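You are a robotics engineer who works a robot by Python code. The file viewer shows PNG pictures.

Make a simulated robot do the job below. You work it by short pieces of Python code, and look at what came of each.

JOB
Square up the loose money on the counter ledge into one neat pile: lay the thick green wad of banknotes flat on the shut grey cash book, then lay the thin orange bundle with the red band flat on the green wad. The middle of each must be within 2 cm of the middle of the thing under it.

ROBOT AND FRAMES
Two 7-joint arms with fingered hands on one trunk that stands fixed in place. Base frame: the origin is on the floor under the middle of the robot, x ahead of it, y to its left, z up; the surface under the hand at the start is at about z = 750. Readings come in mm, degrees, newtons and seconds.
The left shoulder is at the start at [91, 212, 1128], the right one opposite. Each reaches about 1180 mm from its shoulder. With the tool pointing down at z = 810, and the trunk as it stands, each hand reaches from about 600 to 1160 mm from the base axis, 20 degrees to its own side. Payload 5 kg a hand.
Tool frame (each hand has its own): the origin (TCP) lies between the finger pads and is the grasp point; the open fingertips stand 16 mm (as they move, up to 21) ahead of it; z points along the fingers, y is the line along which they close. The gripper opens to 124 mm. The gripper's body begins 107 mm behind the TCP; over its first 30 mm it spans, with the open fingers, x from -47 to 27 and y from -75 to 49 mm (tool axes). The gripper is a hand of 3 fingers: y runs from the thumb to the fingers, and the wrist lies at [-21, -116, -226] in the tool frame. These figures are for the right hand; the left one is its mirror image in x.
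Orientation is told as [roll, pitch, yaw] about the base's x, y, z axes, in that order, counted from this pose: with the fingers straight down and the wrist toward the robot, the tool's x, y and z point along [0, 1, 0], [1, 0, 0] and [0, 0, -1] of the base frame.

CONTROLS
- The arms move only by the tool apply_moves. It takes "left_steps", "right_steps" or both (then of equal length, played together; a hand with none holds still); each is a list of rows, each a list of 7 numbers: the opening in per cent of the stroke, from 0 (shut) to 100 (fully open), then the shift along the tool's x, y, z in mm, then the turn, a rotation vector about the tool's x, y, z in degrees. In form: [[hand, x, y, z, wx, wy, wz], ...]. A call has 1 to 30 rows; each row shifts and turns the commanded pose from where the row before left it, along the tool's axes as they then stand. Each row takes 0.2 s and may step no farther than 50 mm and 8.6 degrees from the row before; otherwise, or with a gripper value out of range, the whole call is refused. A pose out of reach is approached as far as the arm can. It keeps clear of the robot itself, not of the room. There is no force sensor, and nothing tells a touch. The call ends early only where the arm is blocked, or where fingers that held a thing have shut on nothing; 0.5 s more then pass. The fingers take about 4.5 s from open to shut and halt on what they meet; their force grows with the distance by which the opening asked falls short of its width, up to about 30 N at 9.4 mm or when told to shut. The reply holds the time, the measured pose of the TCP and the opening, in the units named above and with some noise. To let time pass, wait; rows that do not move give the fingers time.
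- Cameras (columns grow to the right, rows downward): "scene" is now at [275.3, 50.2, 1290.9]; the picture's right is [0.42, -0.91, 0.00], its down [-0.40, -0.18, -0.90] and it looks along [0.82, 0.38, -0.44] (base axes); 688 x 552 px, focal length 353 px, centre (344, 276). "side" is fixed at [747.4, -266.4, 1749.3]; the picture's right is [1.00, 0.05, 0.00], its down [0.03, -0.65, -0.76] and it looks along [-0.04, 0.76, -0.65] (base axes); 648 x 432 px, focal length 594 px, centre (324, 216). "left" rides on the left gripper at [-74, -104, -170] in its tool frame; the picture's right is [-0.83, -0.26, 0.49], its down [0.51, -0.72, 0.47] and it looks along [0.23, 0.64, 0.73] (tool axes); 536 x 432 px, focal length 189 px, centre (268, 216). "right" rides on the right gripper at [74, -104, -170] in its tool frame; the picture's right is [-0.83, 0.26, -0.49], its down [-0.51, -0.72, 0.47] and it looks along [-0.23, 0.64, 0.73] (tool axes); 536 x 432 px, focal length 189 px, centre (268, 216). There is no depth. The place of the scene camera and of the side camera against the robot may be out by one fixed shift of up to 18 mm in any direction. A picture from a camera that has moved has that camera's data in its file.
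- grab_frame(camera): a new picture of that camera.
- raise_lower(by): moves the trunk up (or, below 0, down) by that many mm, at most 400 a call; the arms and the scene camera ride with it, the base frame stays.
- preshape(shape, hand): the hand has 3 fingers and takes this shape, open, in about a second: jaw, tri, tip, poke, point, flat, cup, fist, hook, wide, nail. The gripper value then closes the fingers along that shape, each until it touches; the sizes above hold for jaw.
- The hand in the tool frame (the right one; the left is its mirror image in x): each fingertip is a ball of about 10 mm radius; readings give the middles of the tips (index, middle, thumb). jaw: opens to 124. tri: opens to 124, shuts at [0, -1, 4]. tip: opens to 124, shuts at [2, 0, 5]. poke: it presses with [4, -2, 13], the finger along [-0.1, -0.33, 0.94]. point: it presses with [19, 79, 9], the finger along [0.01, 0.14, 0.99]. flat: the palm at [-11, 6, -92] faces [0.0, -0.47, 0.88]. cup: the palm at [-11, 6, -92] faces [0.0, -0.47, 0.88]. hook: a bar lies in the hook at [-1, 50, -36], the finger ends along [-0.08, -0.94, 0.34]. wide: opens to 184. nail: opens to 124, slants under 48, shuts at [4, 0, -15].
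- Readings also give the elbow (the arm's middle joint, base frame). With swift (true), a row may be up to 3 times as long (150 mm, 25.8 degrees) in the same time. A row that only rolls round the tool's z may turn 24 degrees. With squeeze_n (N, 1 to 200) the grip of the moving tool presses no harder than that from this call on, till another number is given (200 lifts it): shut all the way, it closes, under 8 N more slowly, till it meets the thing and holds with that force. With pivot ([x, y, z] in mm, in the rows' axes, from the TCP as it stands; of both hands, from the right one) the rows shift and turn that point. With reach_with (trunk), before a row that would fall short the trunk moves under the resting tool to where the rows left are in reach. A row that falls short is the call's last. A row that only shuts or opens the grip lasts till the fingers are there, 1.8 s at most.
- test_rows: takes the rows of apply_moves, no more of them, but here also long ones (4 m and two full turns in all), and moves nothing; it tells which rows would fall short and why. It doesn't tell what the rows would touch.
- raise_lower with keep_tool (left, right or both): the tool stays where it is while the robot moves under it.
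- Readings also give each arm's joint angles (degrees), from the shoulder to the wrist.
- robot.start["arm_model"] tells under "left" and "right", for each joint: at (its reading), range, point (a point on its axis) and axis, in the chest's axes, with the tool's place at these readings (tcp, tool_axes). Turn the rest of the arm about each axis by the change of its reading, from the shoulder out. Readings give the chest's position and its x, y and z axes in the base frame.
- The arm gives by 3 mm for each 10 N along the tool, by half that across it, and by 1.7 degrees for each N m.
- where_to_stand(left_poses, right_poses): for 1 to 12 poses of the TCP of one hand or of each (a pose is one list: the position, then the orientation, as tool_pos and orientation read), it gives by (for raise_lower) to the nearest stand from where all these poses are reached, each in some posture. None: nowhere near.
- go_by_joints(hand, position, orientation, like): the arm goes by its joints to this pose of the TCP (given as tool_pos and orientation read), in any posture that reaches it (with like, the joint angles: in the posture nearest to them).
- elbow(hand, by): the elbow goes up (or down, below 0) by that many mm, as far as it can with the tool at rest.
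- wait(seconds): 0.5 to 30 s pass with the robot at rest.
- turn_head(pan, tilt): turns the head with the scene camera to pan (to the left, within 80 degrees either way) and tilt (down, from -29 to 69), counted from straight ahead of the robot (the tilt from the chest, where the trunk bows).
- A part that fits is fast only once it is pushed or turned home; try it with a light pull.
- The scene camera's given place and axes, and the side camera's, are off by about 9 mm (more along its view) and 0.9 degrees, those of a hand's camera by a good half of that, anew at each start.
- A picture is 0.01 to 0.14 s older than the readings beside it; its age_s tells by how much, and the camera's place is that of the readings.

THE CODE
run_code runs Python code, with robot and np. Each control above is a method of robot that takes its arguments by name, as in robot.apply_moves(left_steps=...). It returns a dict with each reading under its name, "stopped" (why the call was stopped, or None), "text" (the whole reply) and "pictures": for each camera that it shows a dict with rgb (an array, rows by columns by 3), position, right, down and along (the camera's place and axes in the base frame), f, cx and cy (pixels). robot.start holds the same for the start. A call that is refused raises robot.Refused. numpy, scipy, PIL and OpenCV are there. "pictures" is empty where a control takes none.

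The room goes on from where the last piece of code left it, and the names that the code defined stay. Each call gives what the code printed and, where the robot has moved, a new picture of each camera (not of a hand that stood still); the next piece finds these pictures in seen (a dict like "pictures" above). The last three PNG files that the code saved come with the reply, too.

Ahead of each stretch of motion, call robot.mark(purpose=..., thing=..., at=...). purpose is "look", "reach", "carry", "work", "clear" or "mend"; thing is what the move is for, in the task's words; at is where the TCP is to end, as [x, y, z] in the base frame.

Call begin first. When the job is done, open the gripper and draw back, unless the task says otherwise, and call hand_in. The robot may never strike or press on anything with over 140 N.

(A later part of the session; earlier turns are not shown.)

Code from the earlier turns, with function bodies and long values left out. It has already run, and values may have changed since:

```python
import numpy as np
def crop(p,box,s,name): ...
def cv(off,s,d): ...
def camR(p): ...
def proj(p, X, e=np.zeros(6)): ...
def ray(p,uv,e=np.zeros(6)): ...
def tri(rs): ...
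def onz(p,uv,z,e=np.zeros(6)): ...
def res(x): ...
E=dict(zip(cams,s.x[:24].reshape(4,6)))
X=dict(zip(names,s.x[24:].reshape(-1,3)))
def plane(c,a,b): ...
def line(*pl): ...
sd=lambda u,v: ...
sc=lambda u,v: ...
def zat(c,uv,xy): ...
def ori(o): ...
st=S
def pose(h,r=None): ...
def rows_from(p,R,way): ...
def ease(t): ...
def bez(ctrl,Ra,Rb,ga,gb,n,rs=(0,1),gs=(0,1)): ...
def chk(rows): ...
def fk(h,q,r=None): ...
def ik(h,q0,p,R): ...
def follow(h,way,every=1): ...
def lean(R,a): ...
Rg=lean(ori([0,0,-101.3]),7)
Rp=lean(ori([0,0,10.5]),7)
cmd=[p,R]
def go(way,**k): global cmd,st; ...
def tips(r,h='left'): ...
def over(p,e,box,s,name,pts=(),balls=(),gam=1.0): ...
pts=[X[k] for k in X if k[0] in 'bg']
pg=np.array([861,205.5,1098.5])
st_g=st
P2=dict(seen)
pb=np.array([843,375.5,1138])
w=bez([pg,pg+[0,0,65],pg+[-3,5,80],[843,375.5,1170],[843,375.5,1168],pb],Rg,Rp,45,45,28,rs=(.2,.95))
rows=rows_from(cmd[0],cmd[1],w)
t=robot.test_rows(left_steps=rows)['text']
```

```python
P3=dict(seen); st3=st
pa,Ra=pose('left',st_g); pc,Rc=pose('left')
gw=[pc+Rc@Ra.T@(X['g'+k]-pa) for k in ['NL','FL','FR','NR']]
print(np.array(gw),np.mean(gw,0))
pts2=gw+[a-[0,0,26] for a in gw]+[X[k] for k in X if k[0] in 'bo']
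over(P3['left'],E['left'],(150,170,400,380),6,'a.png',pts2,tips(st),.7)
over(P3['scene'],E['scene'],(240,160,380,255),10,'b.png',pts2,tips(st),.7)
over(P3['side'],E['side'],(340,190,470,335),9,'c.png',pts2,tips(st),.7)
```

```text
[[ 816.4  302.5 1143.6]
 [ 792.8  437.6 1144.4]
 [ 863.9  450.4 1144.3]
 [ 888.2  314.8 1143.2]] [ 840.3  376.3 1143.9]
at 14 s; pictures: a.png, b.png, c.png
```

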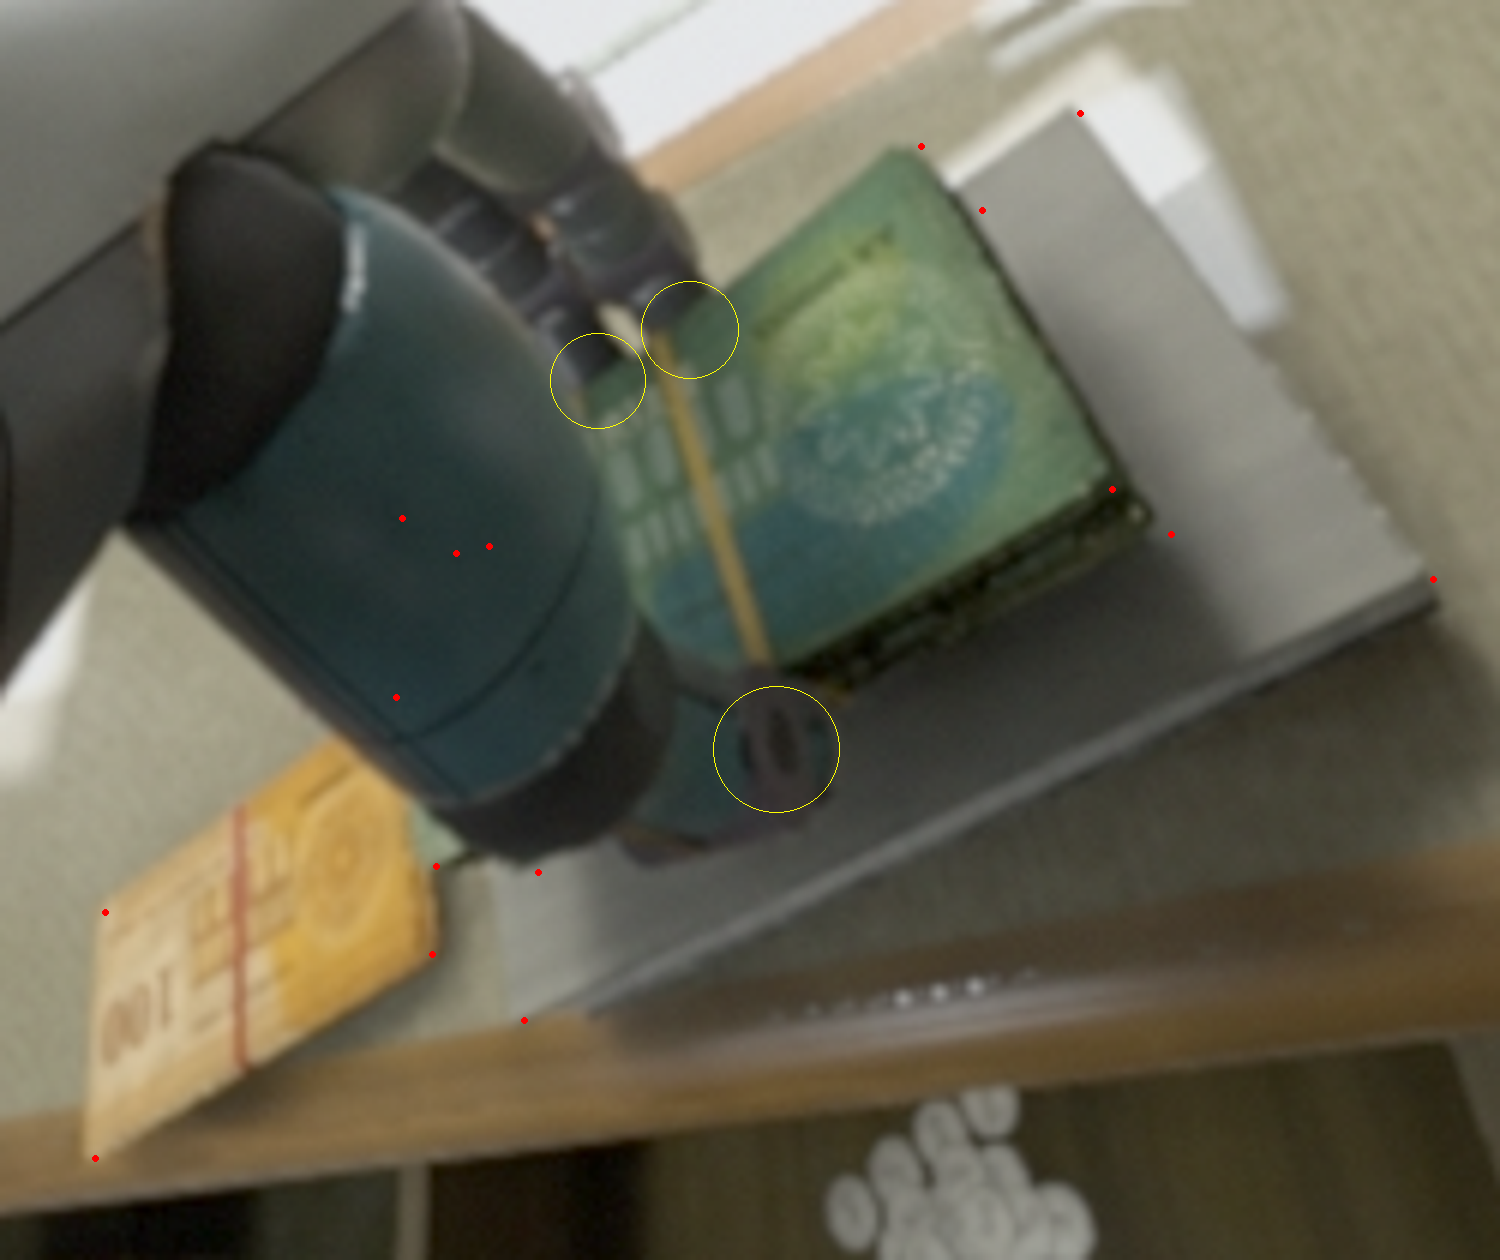

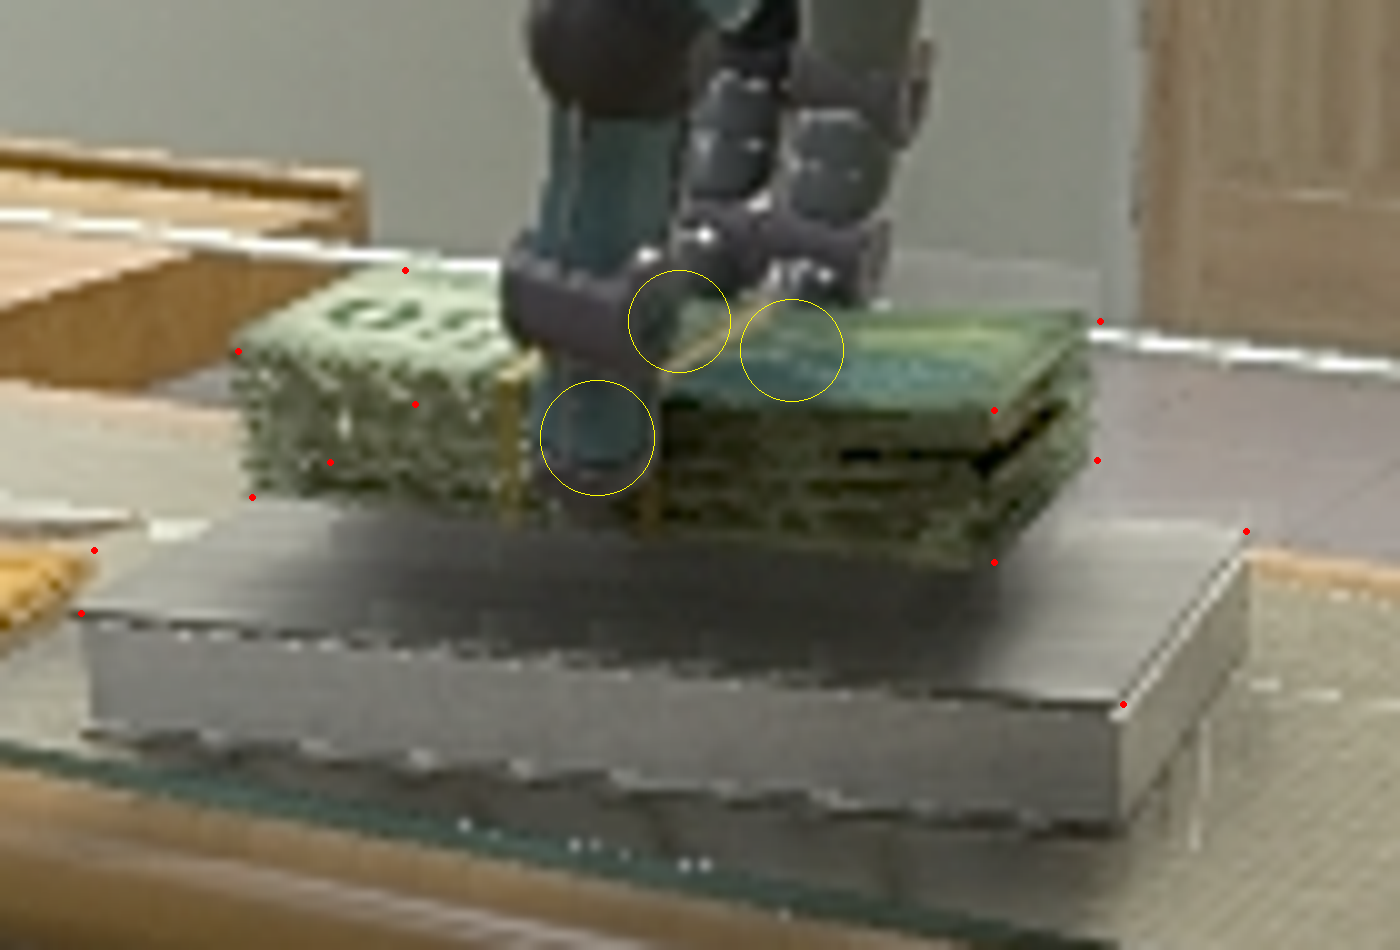

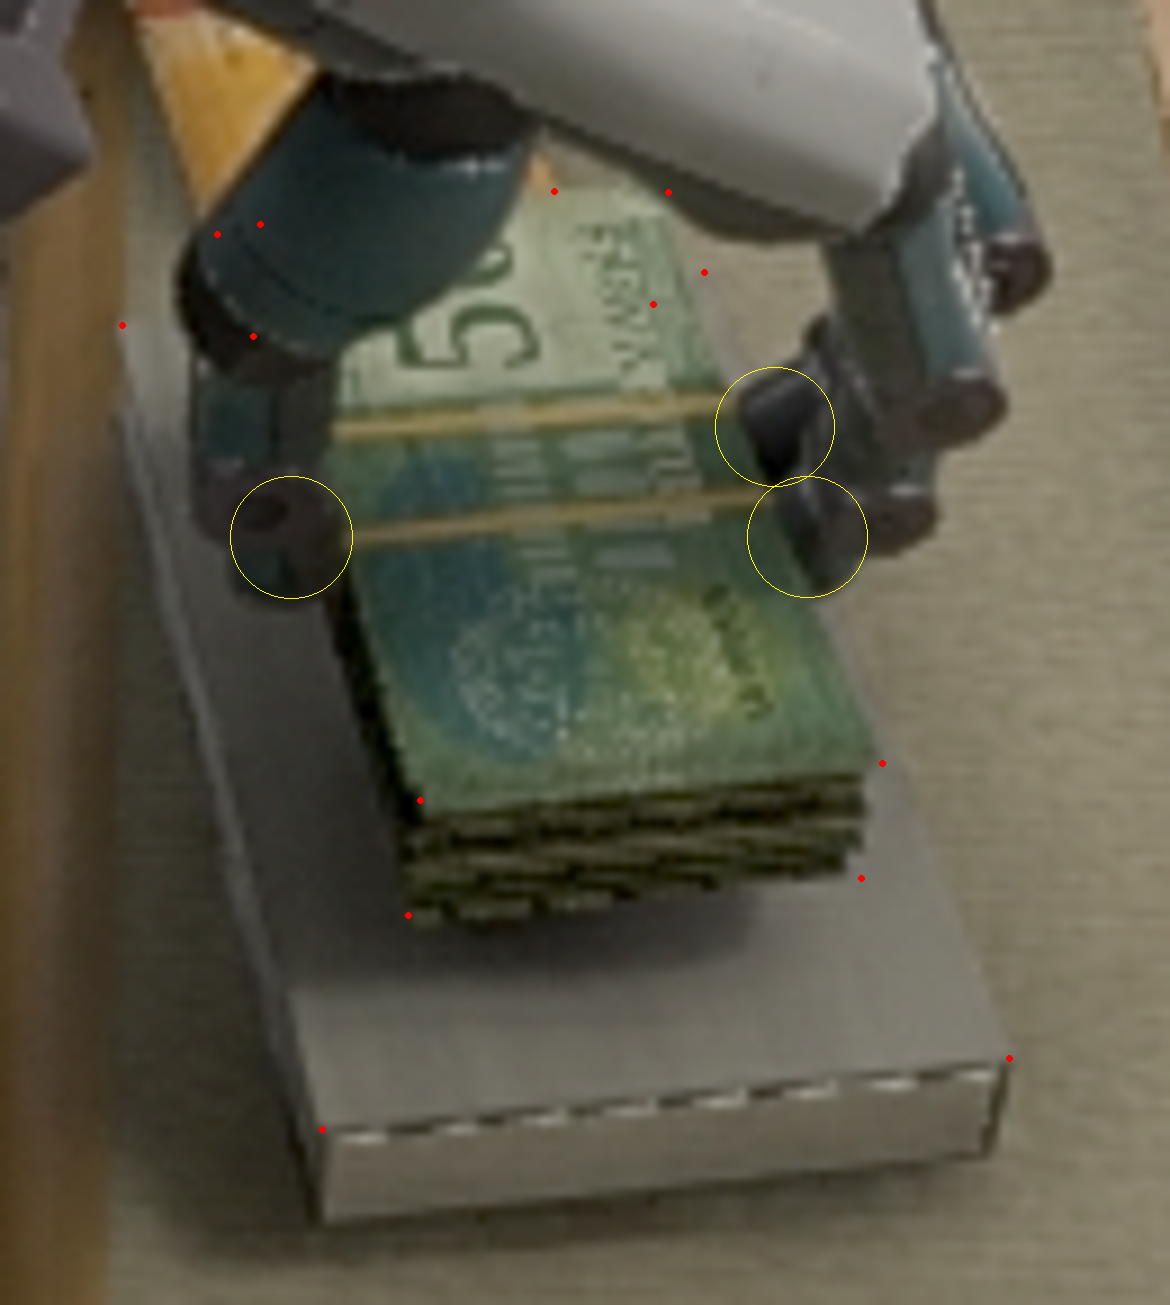

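```python
pp=pb+[0.5,0,-17.8]
go(bez([pb,pp],Rp,Rp,45,45,4))
robot.mark(purpose='clear',thing='thick green wad of banknotes',at=[842,376,1122])
go([(69,pp,Rp)])
```

```text
4 rows max 6.1 0.0
t: 14.5
left_tool_pos: [843.0, 377.1, 1122.0]
left_orientation: [7.4, 0.0, 10.3]
left_opening: 63.6
left_shape: jaw
left_fingertips: [[-8.1, 42.3, 5.6], [15.2, 41.9, 4.6], [-0.6, -43.1, 3.3]]
left_joint angles: [-5.2, 133.6, 42.5, 92.2, 90.2, -61.4, 47.7]
left_elbow: [331.0, 540.8, 1379.3]
left joints allow a turn about the tool's z of: [130.0, -80.0]
trunk travel left (down, up): [-318.0, 245.0]
chest position: [74.9, 1.3, 1137.4]
chest axes: [[0.8277, -0.0001, -0.5612], [0.0, 1.0, -0.0001], [0.5612, 0.0001, 0.8277]]
head pan, tilt: [24.8, 25.9]
stopped None
1 rows max 0.0 0.0
t: 15.9
left_tool_pos: [841.7, 376.8, 1121.3]
left_orientation: [7.3, 0.0, 10.3]
left_opening: 84.2
left_shape: jaw
left_fingertips: [[-7.4, 52.4, 5.2], [14.5, 51.6, 4.5], [0.1, -54.3, 3.1]]
left_joint angles: [-5.3, 133.5, 42.5, 92.3, 90.1, -61.3, 47.8]
left_elbow: [331.6, 544.2, 1379.5]
left joints allow a turn about the tool's z of: [130.0, -80.0]
trunk travel left (down, up): [-318.0, 245.0]
chest position: [74.6, 1.2, 1137.4]
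chest axes: [[0.8278, 0.0, -0.5611], [0.0, 1.0, 0.0], [0.5611, 0.0, 0.8278]]
head pan, tilt: [24.8, 25.9]
stopped None
at 16 s; pictures: scene, left, side
```

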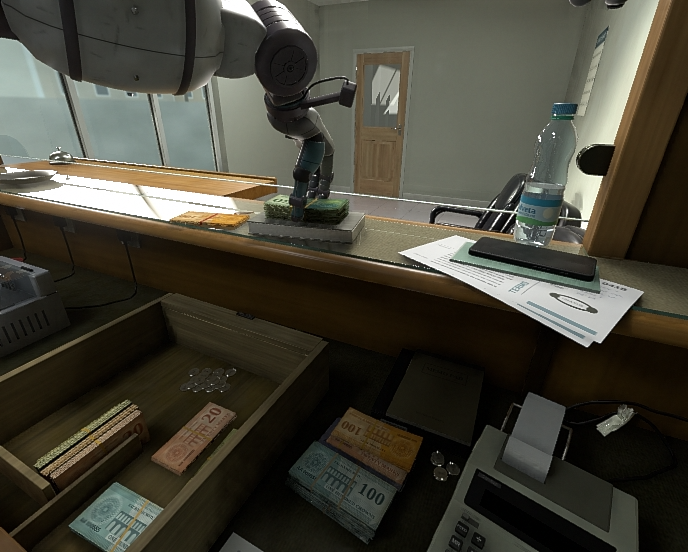

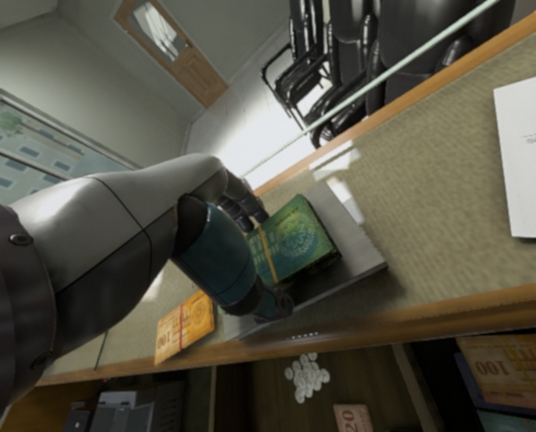

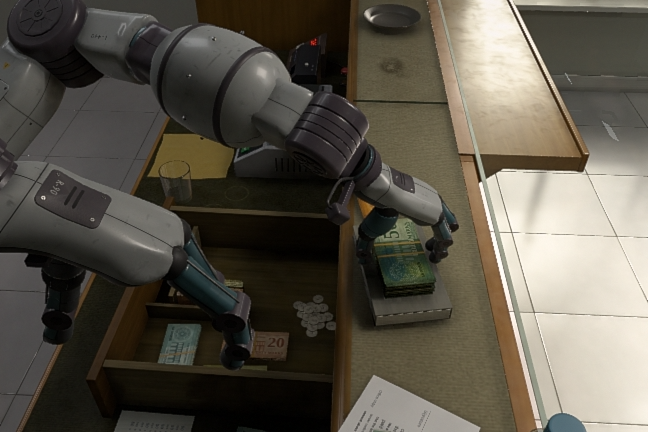

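```python
P4=dict(seen); st4=st
Ro=ori([-1.5,-1.2,13.5]); po=np.array([806.5,582,1112.])
robot.mark(purpose='reach',thing='thin orange bundle with the red band',at=[806,583,1091])
w=bez([pp,pp+[0,0,55],pp+[0,0,70],po+[0,0,70],po+[0,0,45],po],Rp,Ro,69,69,16,rs=(.2,.85))
print(np.array([a[1] for a in w]))
go(w)
```

```text
[[ 843.5  375.5 1123.3]
 [ 843.5  375.7 1132.1]
 [ 843.1  377.8 1145.6]
 [ 841.4  387.2 1160.3]
 [ 838.1  405.6 1169.7]
 [ 834.1  428.2 1174.4]
 [ 829.7  452.8 1176.1]
 [ 825.1  478.3 1175.5]
 [ 820.5  503.6 1172.9]
 [ 816.2  527.9 1168.3]
 [ 812.2  549.9 1161.3]
 [ 809.   567.9 1151. ]
 [ 807.1  578.6 1137.2]
 [ 806.6  581.7 1123.9]
 [ 806.5  582.  1115.1]
 [ 806.5  582.  1112. ]]
16 rows max 25.9 1.3
t: 19.4
left_tool_pos: [805.2, 583.3, 1111.7]
left_orientation: [-1.4, -1.2, 13.4]
left_opening: 84.6
left_shape: jaw
left_fingertips: [[-7.4, 52.4, 5.2], [14.5, 51.6, 4.5], [0.1, -54.3, 3.1]]
left_joint angles: [-1.7, 115.0, 40.9, 85.0, 93.4, -59.0, 29.3]
left_elbow: [242.5, 633.7, 1290.9]
left joints allow a turn about the tool's z of: [110.0, -130.0]
trunk travel left (down, up): [-318.0, 245.0]
chest position: [74.7, 1.4, 1137.3]
chest axes: [[0.8277, 0.0, -0.5612], [-0.0001, 1.0, -0.0002], [0.5612, 0.0002, 0.8277]]
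head pan, tilt: [24.8, 25.9]
stopped None
at 19 s; pictures: scene, left, side
```

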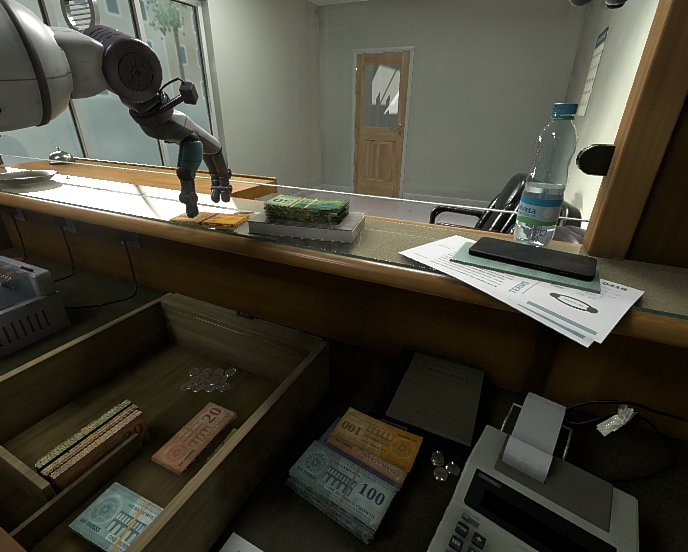

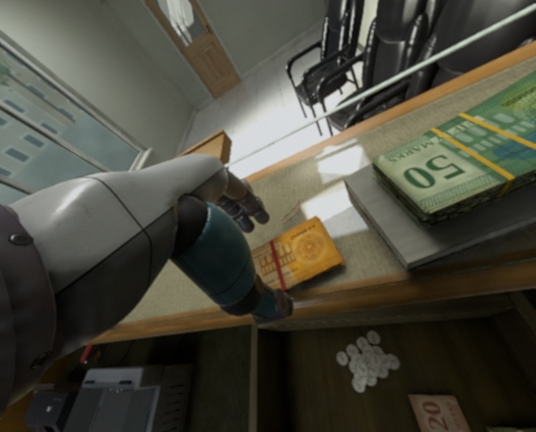

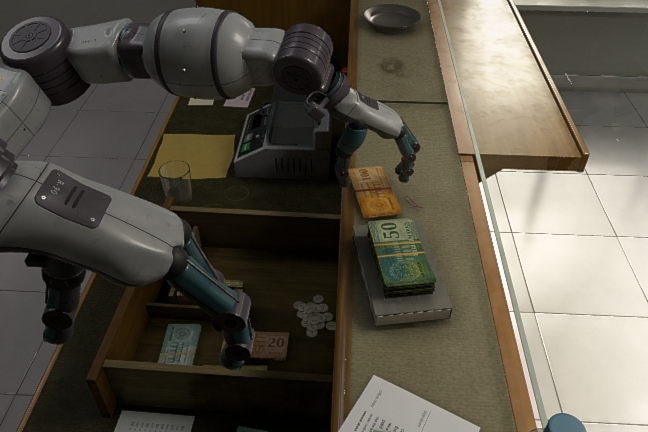

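```python
P5=dict(seen); st5=st
pts3=[X[k] for k in X if k[0] in 'bo']
print(tips(st))
over(P5['left'],E['left'],(210,150,450,330),6,'a.png',pts3,tips(st),.7)
over(P5['scene'],E['scene'],(160,160,280,245),12,'b.png',pts3,tips(st),.7)
over(P5['side'],E['side'],(325,140,465,335),7,'c.png',pts3,tips(st),.7)
```

```text
[[ 858.   588.1 1107.8]
 [ 852.1  609.3 1107.9]
 [ 752.4  570.8 1107.5]]
at 19 s; pictures: a.png, b.png, c.png
```

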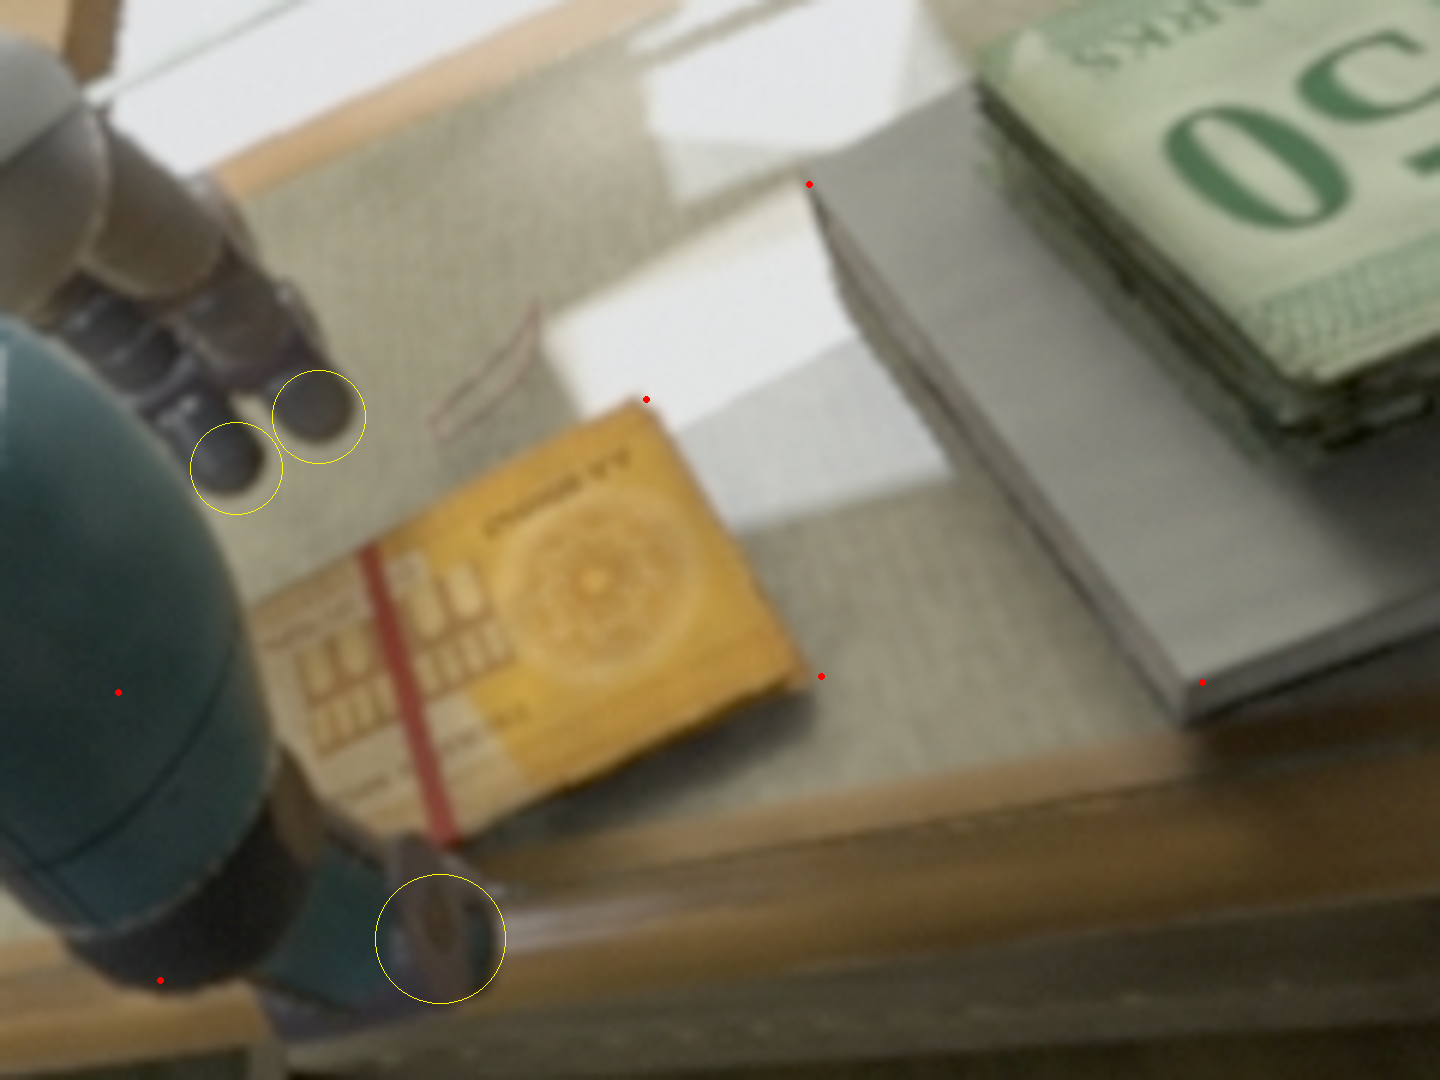

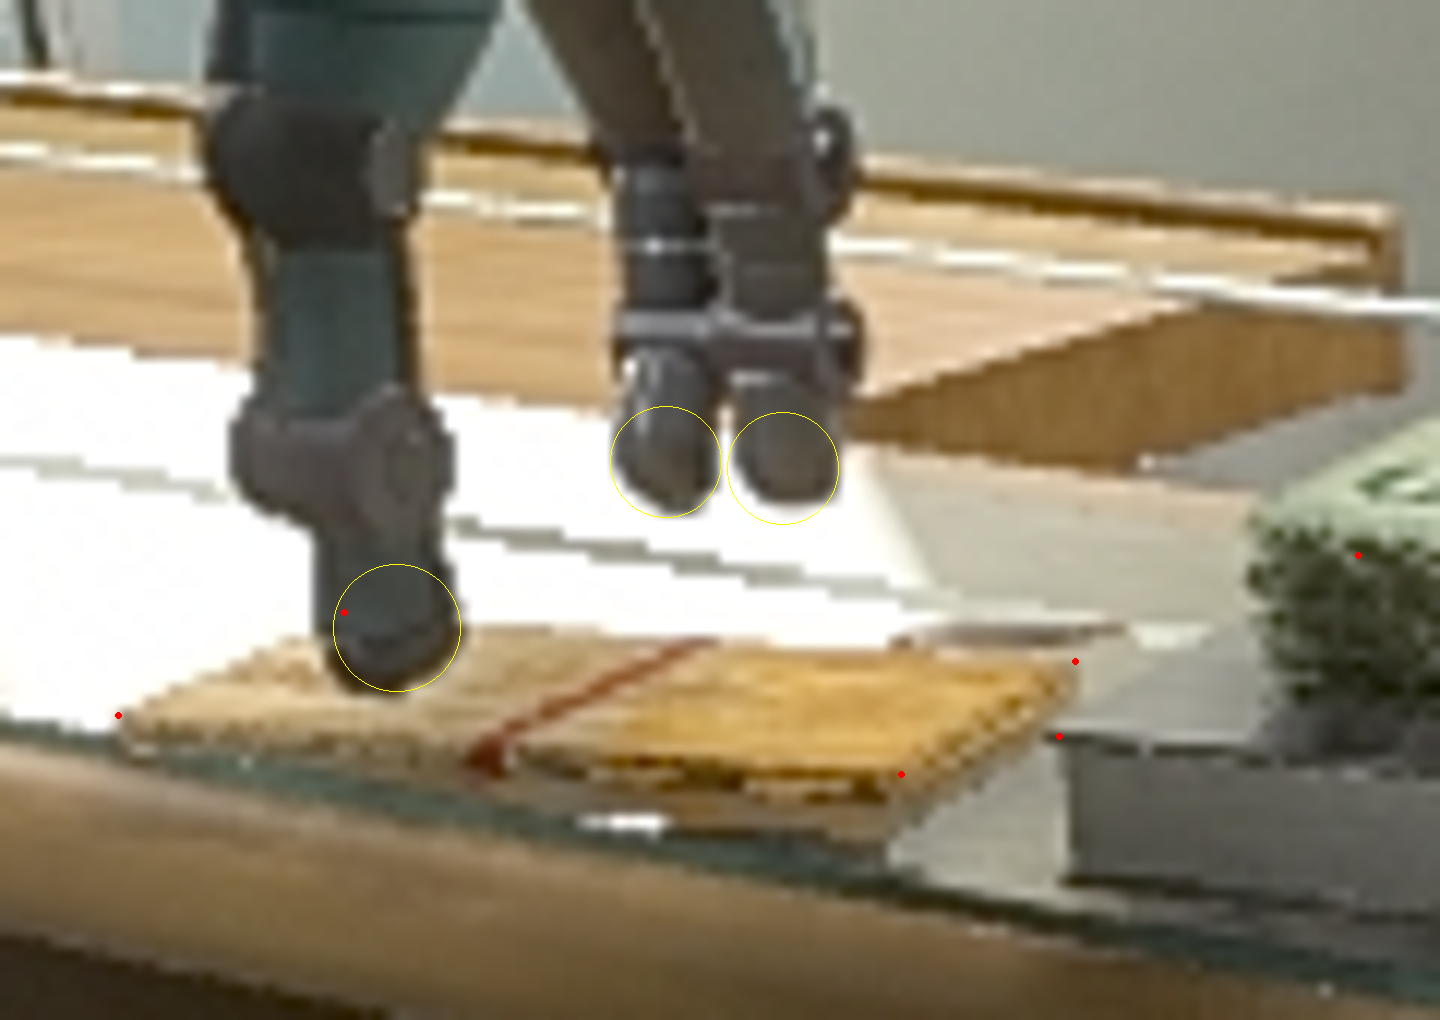

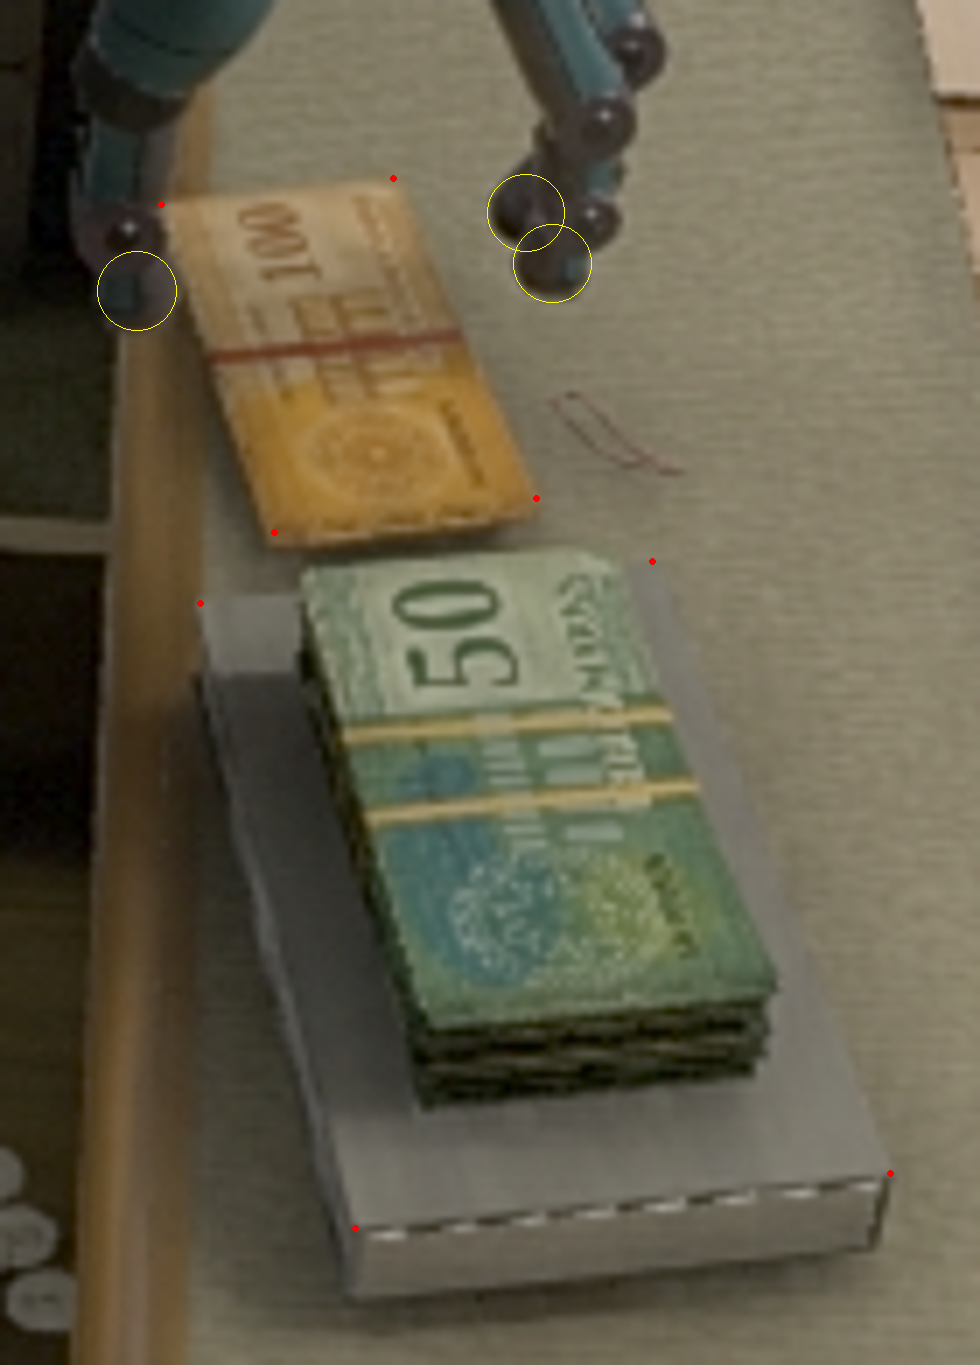

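```python
po2=np.array([807,582.3,1089.8])
go(bez([po,po2],Ro,Ro,69,62,5,gs=(0,.6)))
print(tips(st))
Q=st['pictures']
over(Q['left'],E['left'],(210,180,380,330),7,'a.png',pts3,tips(st),.7)
over(Q['scene'],E['scene'],(160,175,280,245),12,'b.png',pts3,[],.7)
over(Q['side'],E['side'],(325,140,435,230),11,'c.png',pts3,[],.7)
```

```text
5 rows max 6.6 0.0
t: 20.8
left_tool_pos: [805.5, 582.6, 1090.8]
left_orientation: [-1.3, -1.3, 13.4]
left_opening: 76.5
left_shape: jaw
left_fingertips: [[-7.7, 47.6, 4.7], [15.1, 49.1, 5.7], [0.3, -49.3, 2.6]]
left_joint angles: [-2.6, 114.2, 40.1, 86.2, 92.1, -57.3, 30.3]
left_elbow: [245.7, 639.1, 1283.5]
left joints allow a turn about the tool's z of: [110.0, -130.0]
trunk travel left (down, up): [-318.0, 245.0]
chest position: [74.6, 1.1, 1137.3]
chest axes: [[0.8277, 0.0, -0.5611], [0.0, 1.0, 0.0], [0.5611, 0.0, 0.8277]]
head pan, tilt: [24.8, 25.9]
stopped None
[[ 853.7  586.1 1087.4]
 [ 849.9  608.6 1085.9]
 [ 757.6  571.4 1087.1]]
Traceback (most recent call last):
  File "code17", line 6, in <module>
    over(Q['left'],E['left'],(210,180,380,330),7,'a.png',pts3,tips(st),.7)
         ~^^^^^^^^
KeyError: 'left'
at 21 s; pictures: scene, left, side
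```

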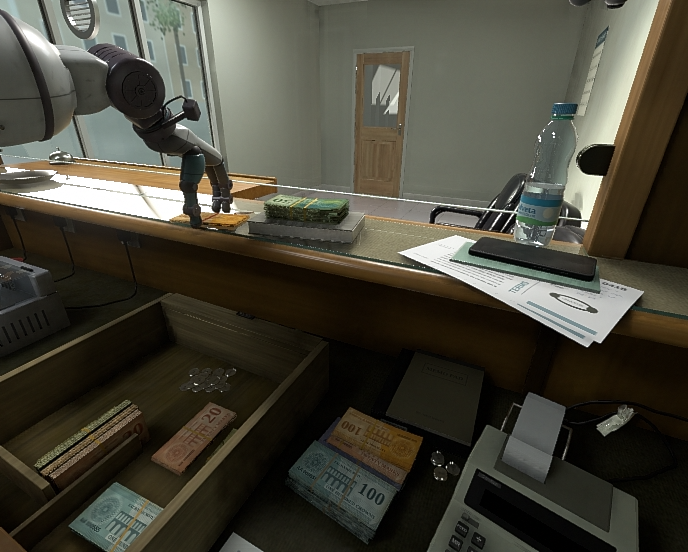

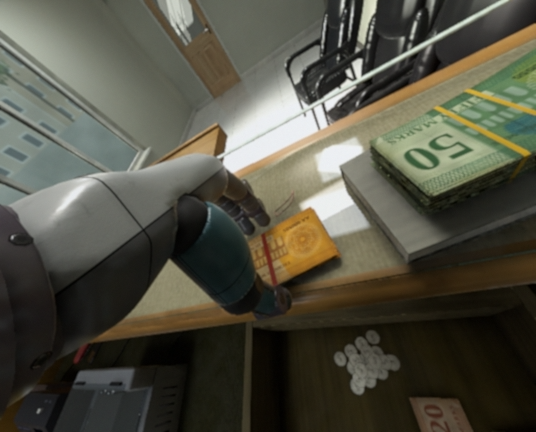

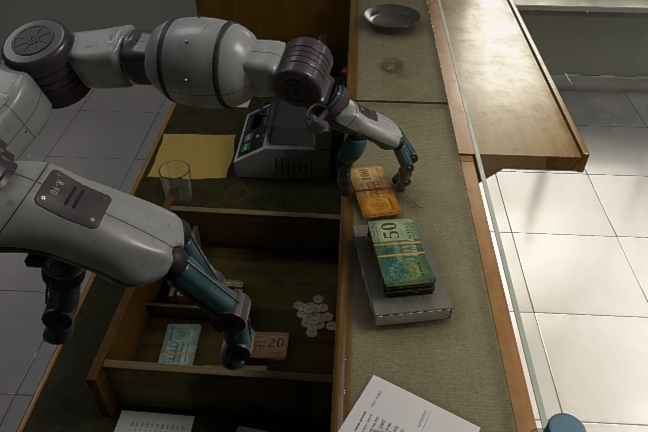

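```python
Q=P6=dict(seen); st6=st
over(Q['left'],E['left'],(210,180,380,330),7,'a.png',pts3,[],.7)
over(Q['scene'],E['scene'],(160,175,280,245),12,'b.png',pts3,[],.7)
over(Q['side'],E['side'],(325,140,435,230),11,'c.png',pts3,[],.7)
```

```text
at 21 s; pictures: a.png, b.png, c.png
```

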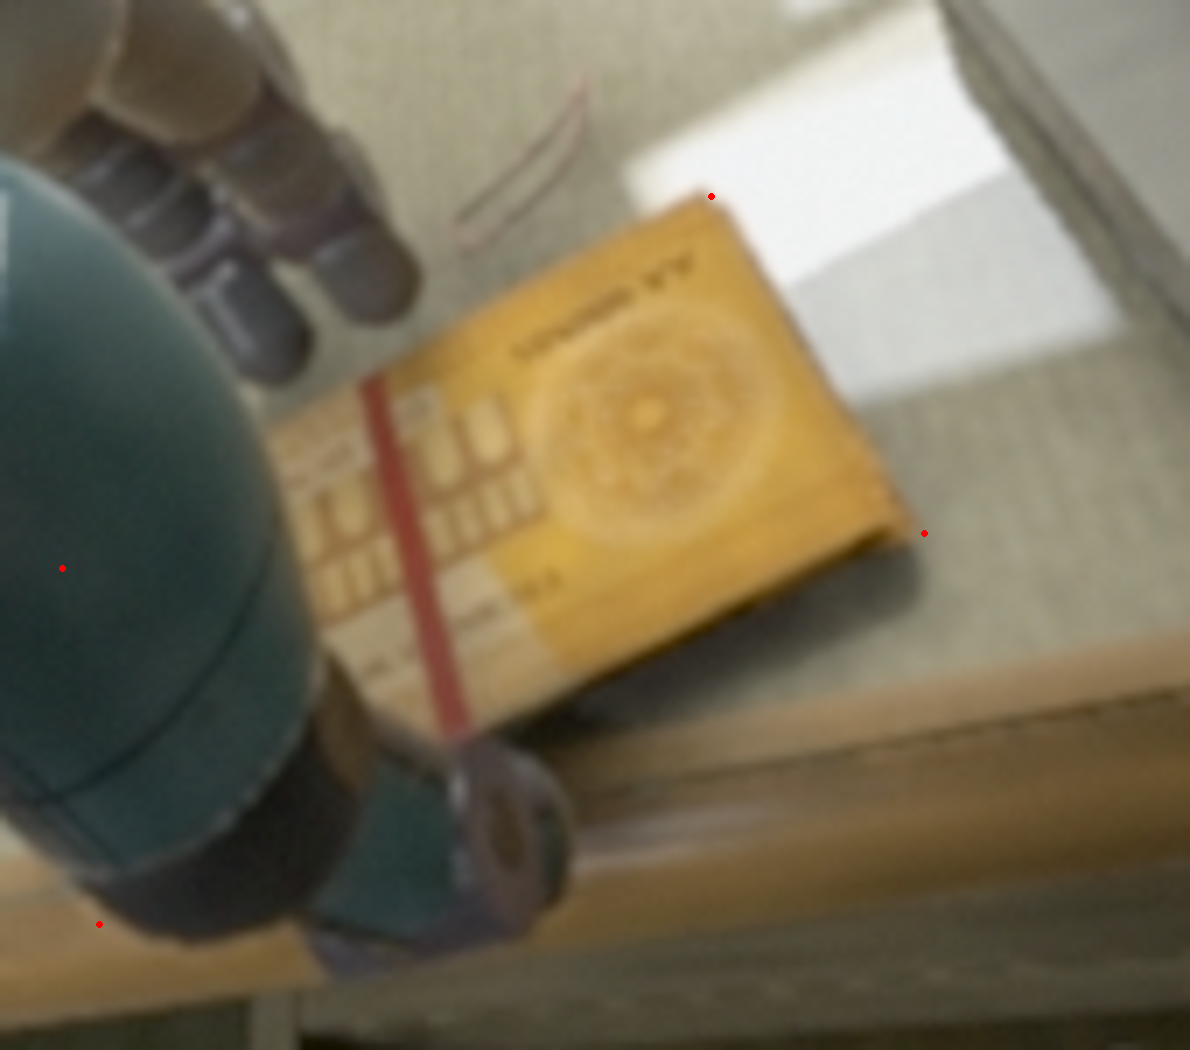

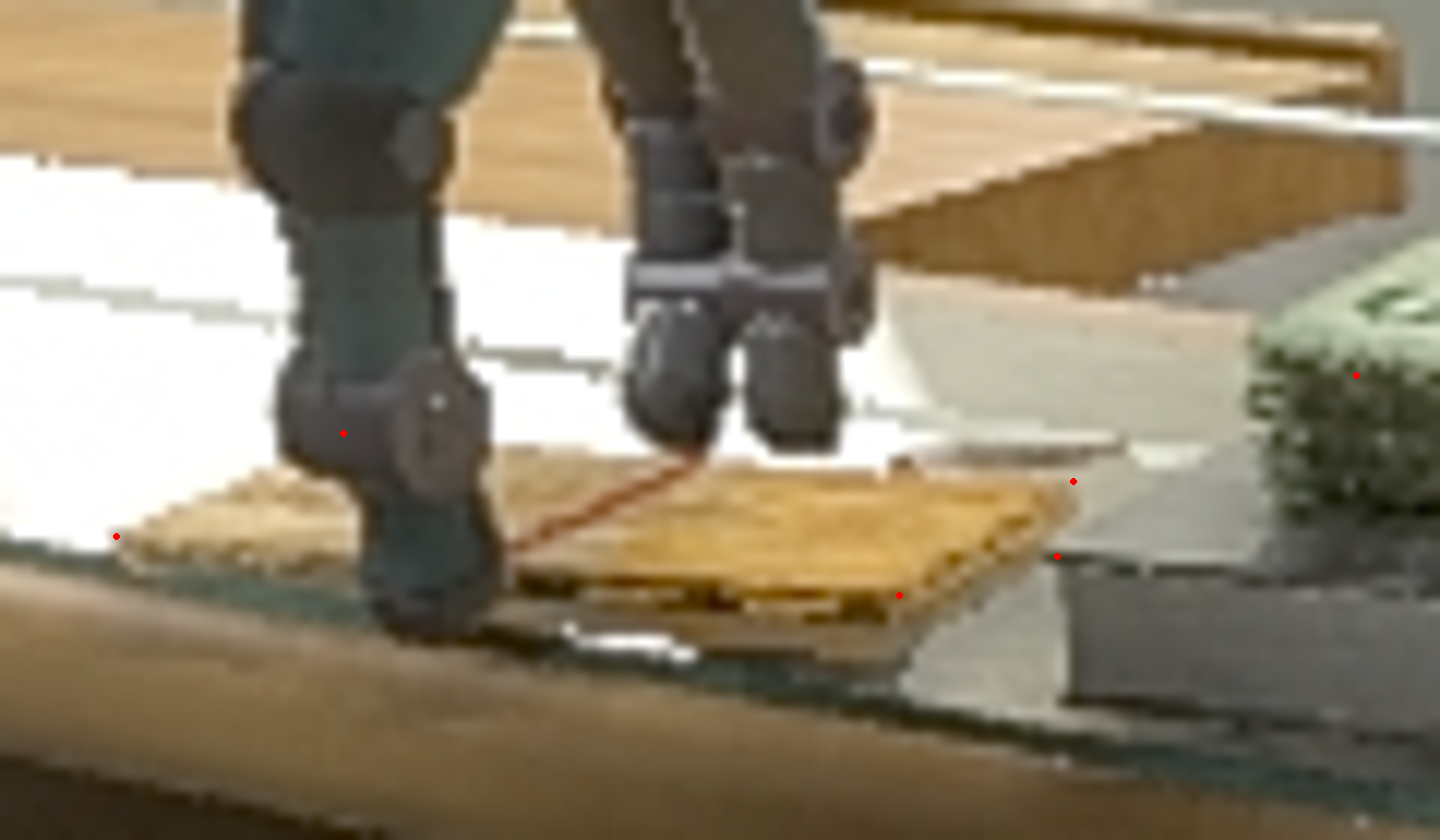

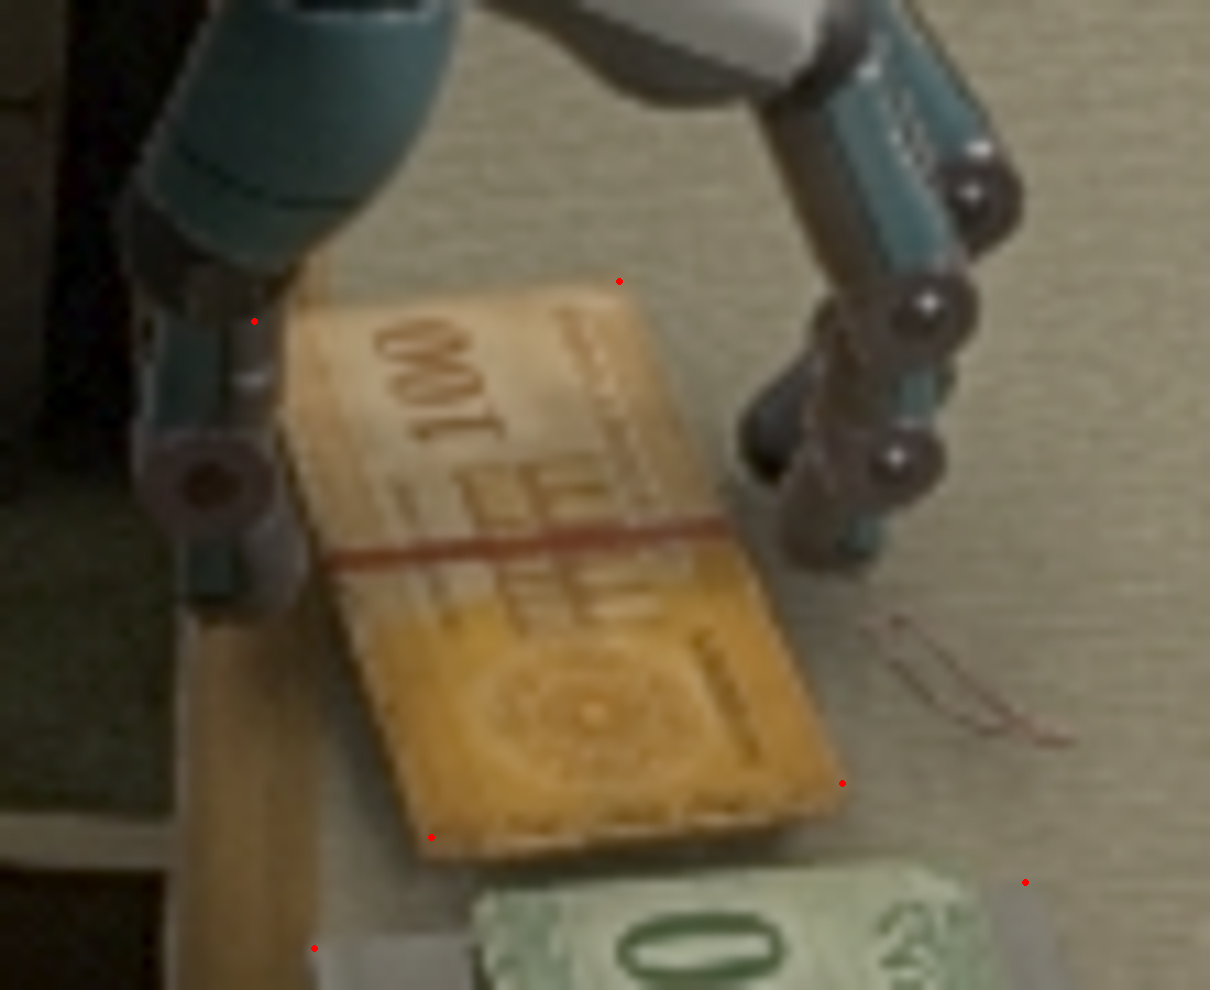

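```python
po3=po2+[0,0,-3]
go([(62,po3,Ro)])
print(tips(st))
```

```text
1 rows max 3.0 0.0
t: 21.1
left_tool_pos: [805.6, 582.5, 1090.3]
left_orientation: [-1.3, -1.5, 13.4]
left_opening: 76.5
left_shape: jaw
left_fingertips: [[-7.7, 47.6, 4.7], [15.3, 47.9, 3.1], [0.3, -49.3, 2.6]]
left_joint angles: [-2.5, 114.2, 40.0, 86.4, 91.9, -57.1, 30.5]
left_elbow: [243.6, 638.0, 1284.6]
left joints allow a turn about the tool's z of: [110.0, -140.0]
trunk travel left (down, up): [-318.0, 245.0]
chest position: [73.7, -0.2, 1138.7]
chest axes: [[0.8279, 0.0001, -0.5609], [0.0, 1.0, 0.0002], [0.5609, -0.0001, 0.8279]]
head pan, tilt: [24.8, 25.9]
stopped None
[[ 853.8  586.  1087. ]
 [ 848.7  608.4 1088.1]
 [ 757.7  571.3 1086.4]]
at 21 s; pictures: scene, side
```

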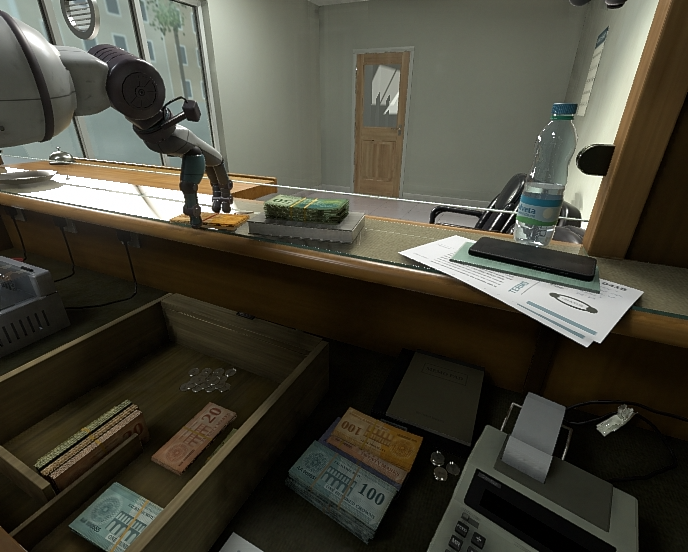

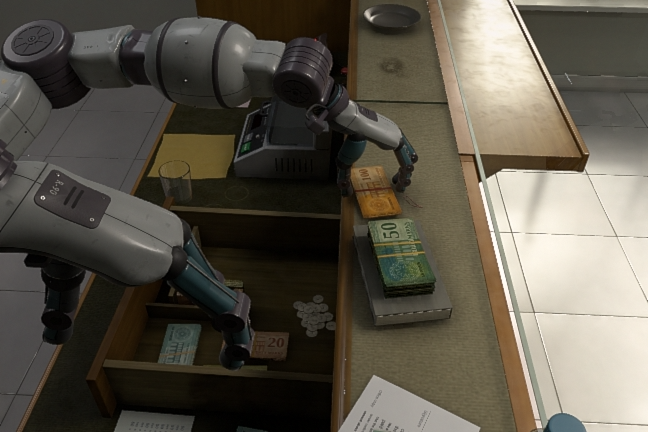

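```python
po4=po3+[0,0,1.2]
go([(38,po4,Ro),(38,po4,Ro)],squeeze_n=10)
print(tips(st)); st_o=st
def grab(): return {c:robot.grab_frame(camera=c)['pictures'][c] for c in ('left','scene','side')}
Q=P7=grab()
over(Q['left'],E['left'],(210,180,380,330),7,'a.png',pts3,[],.7)
over(Q['scene'],E['scene'],(160,175,280,245),12,'b.png',pts3,[],.7)
over(Q['side'],E['side'],(325,140,435,230),11,'c.png',pts3,[],.7)
```

```text
2 rows max 1.2 0.0
t: 22.0
left_tool_pos: [805.3, 582.1, 1090.5]
left_orientation: [-1.3, -1.5, 13.4]
left_opening: 61.5
left_shape: jaw
left_fingertips: [[-8.2, 39.3, 4.6], [16.0, 40.6, 3.9], [0.0, -41.4, 4.4]]
left_joint angles: [-2.5, 114.2, 40.0, 86.4, 91.9, -57.1, 30.5]
left_elbow: [243.6, 638.0, 1284.6]
left joints allow a turn about the tool's z of: [110.0, -130.0]
trunk travel left (down, up): [-318.0, 245.0]
chest position: [73.6, -0.3, 1138.7]
chest axes: [[0.8279, 0.0002, -0.5608], [0.0, 1.0, 0.0003], [0.5608, -0.0002, 0.8279]]
head pan, tilt: [24.8, 25.9]
stopped None
[[ 845.6  583.2 1087.1]
 [ 841.2  607.  1087.3]
 [ 765.2  572.4 1085. ]]
at 22 s; pictures: scene, left, side, a.png, b.png, c.png
```

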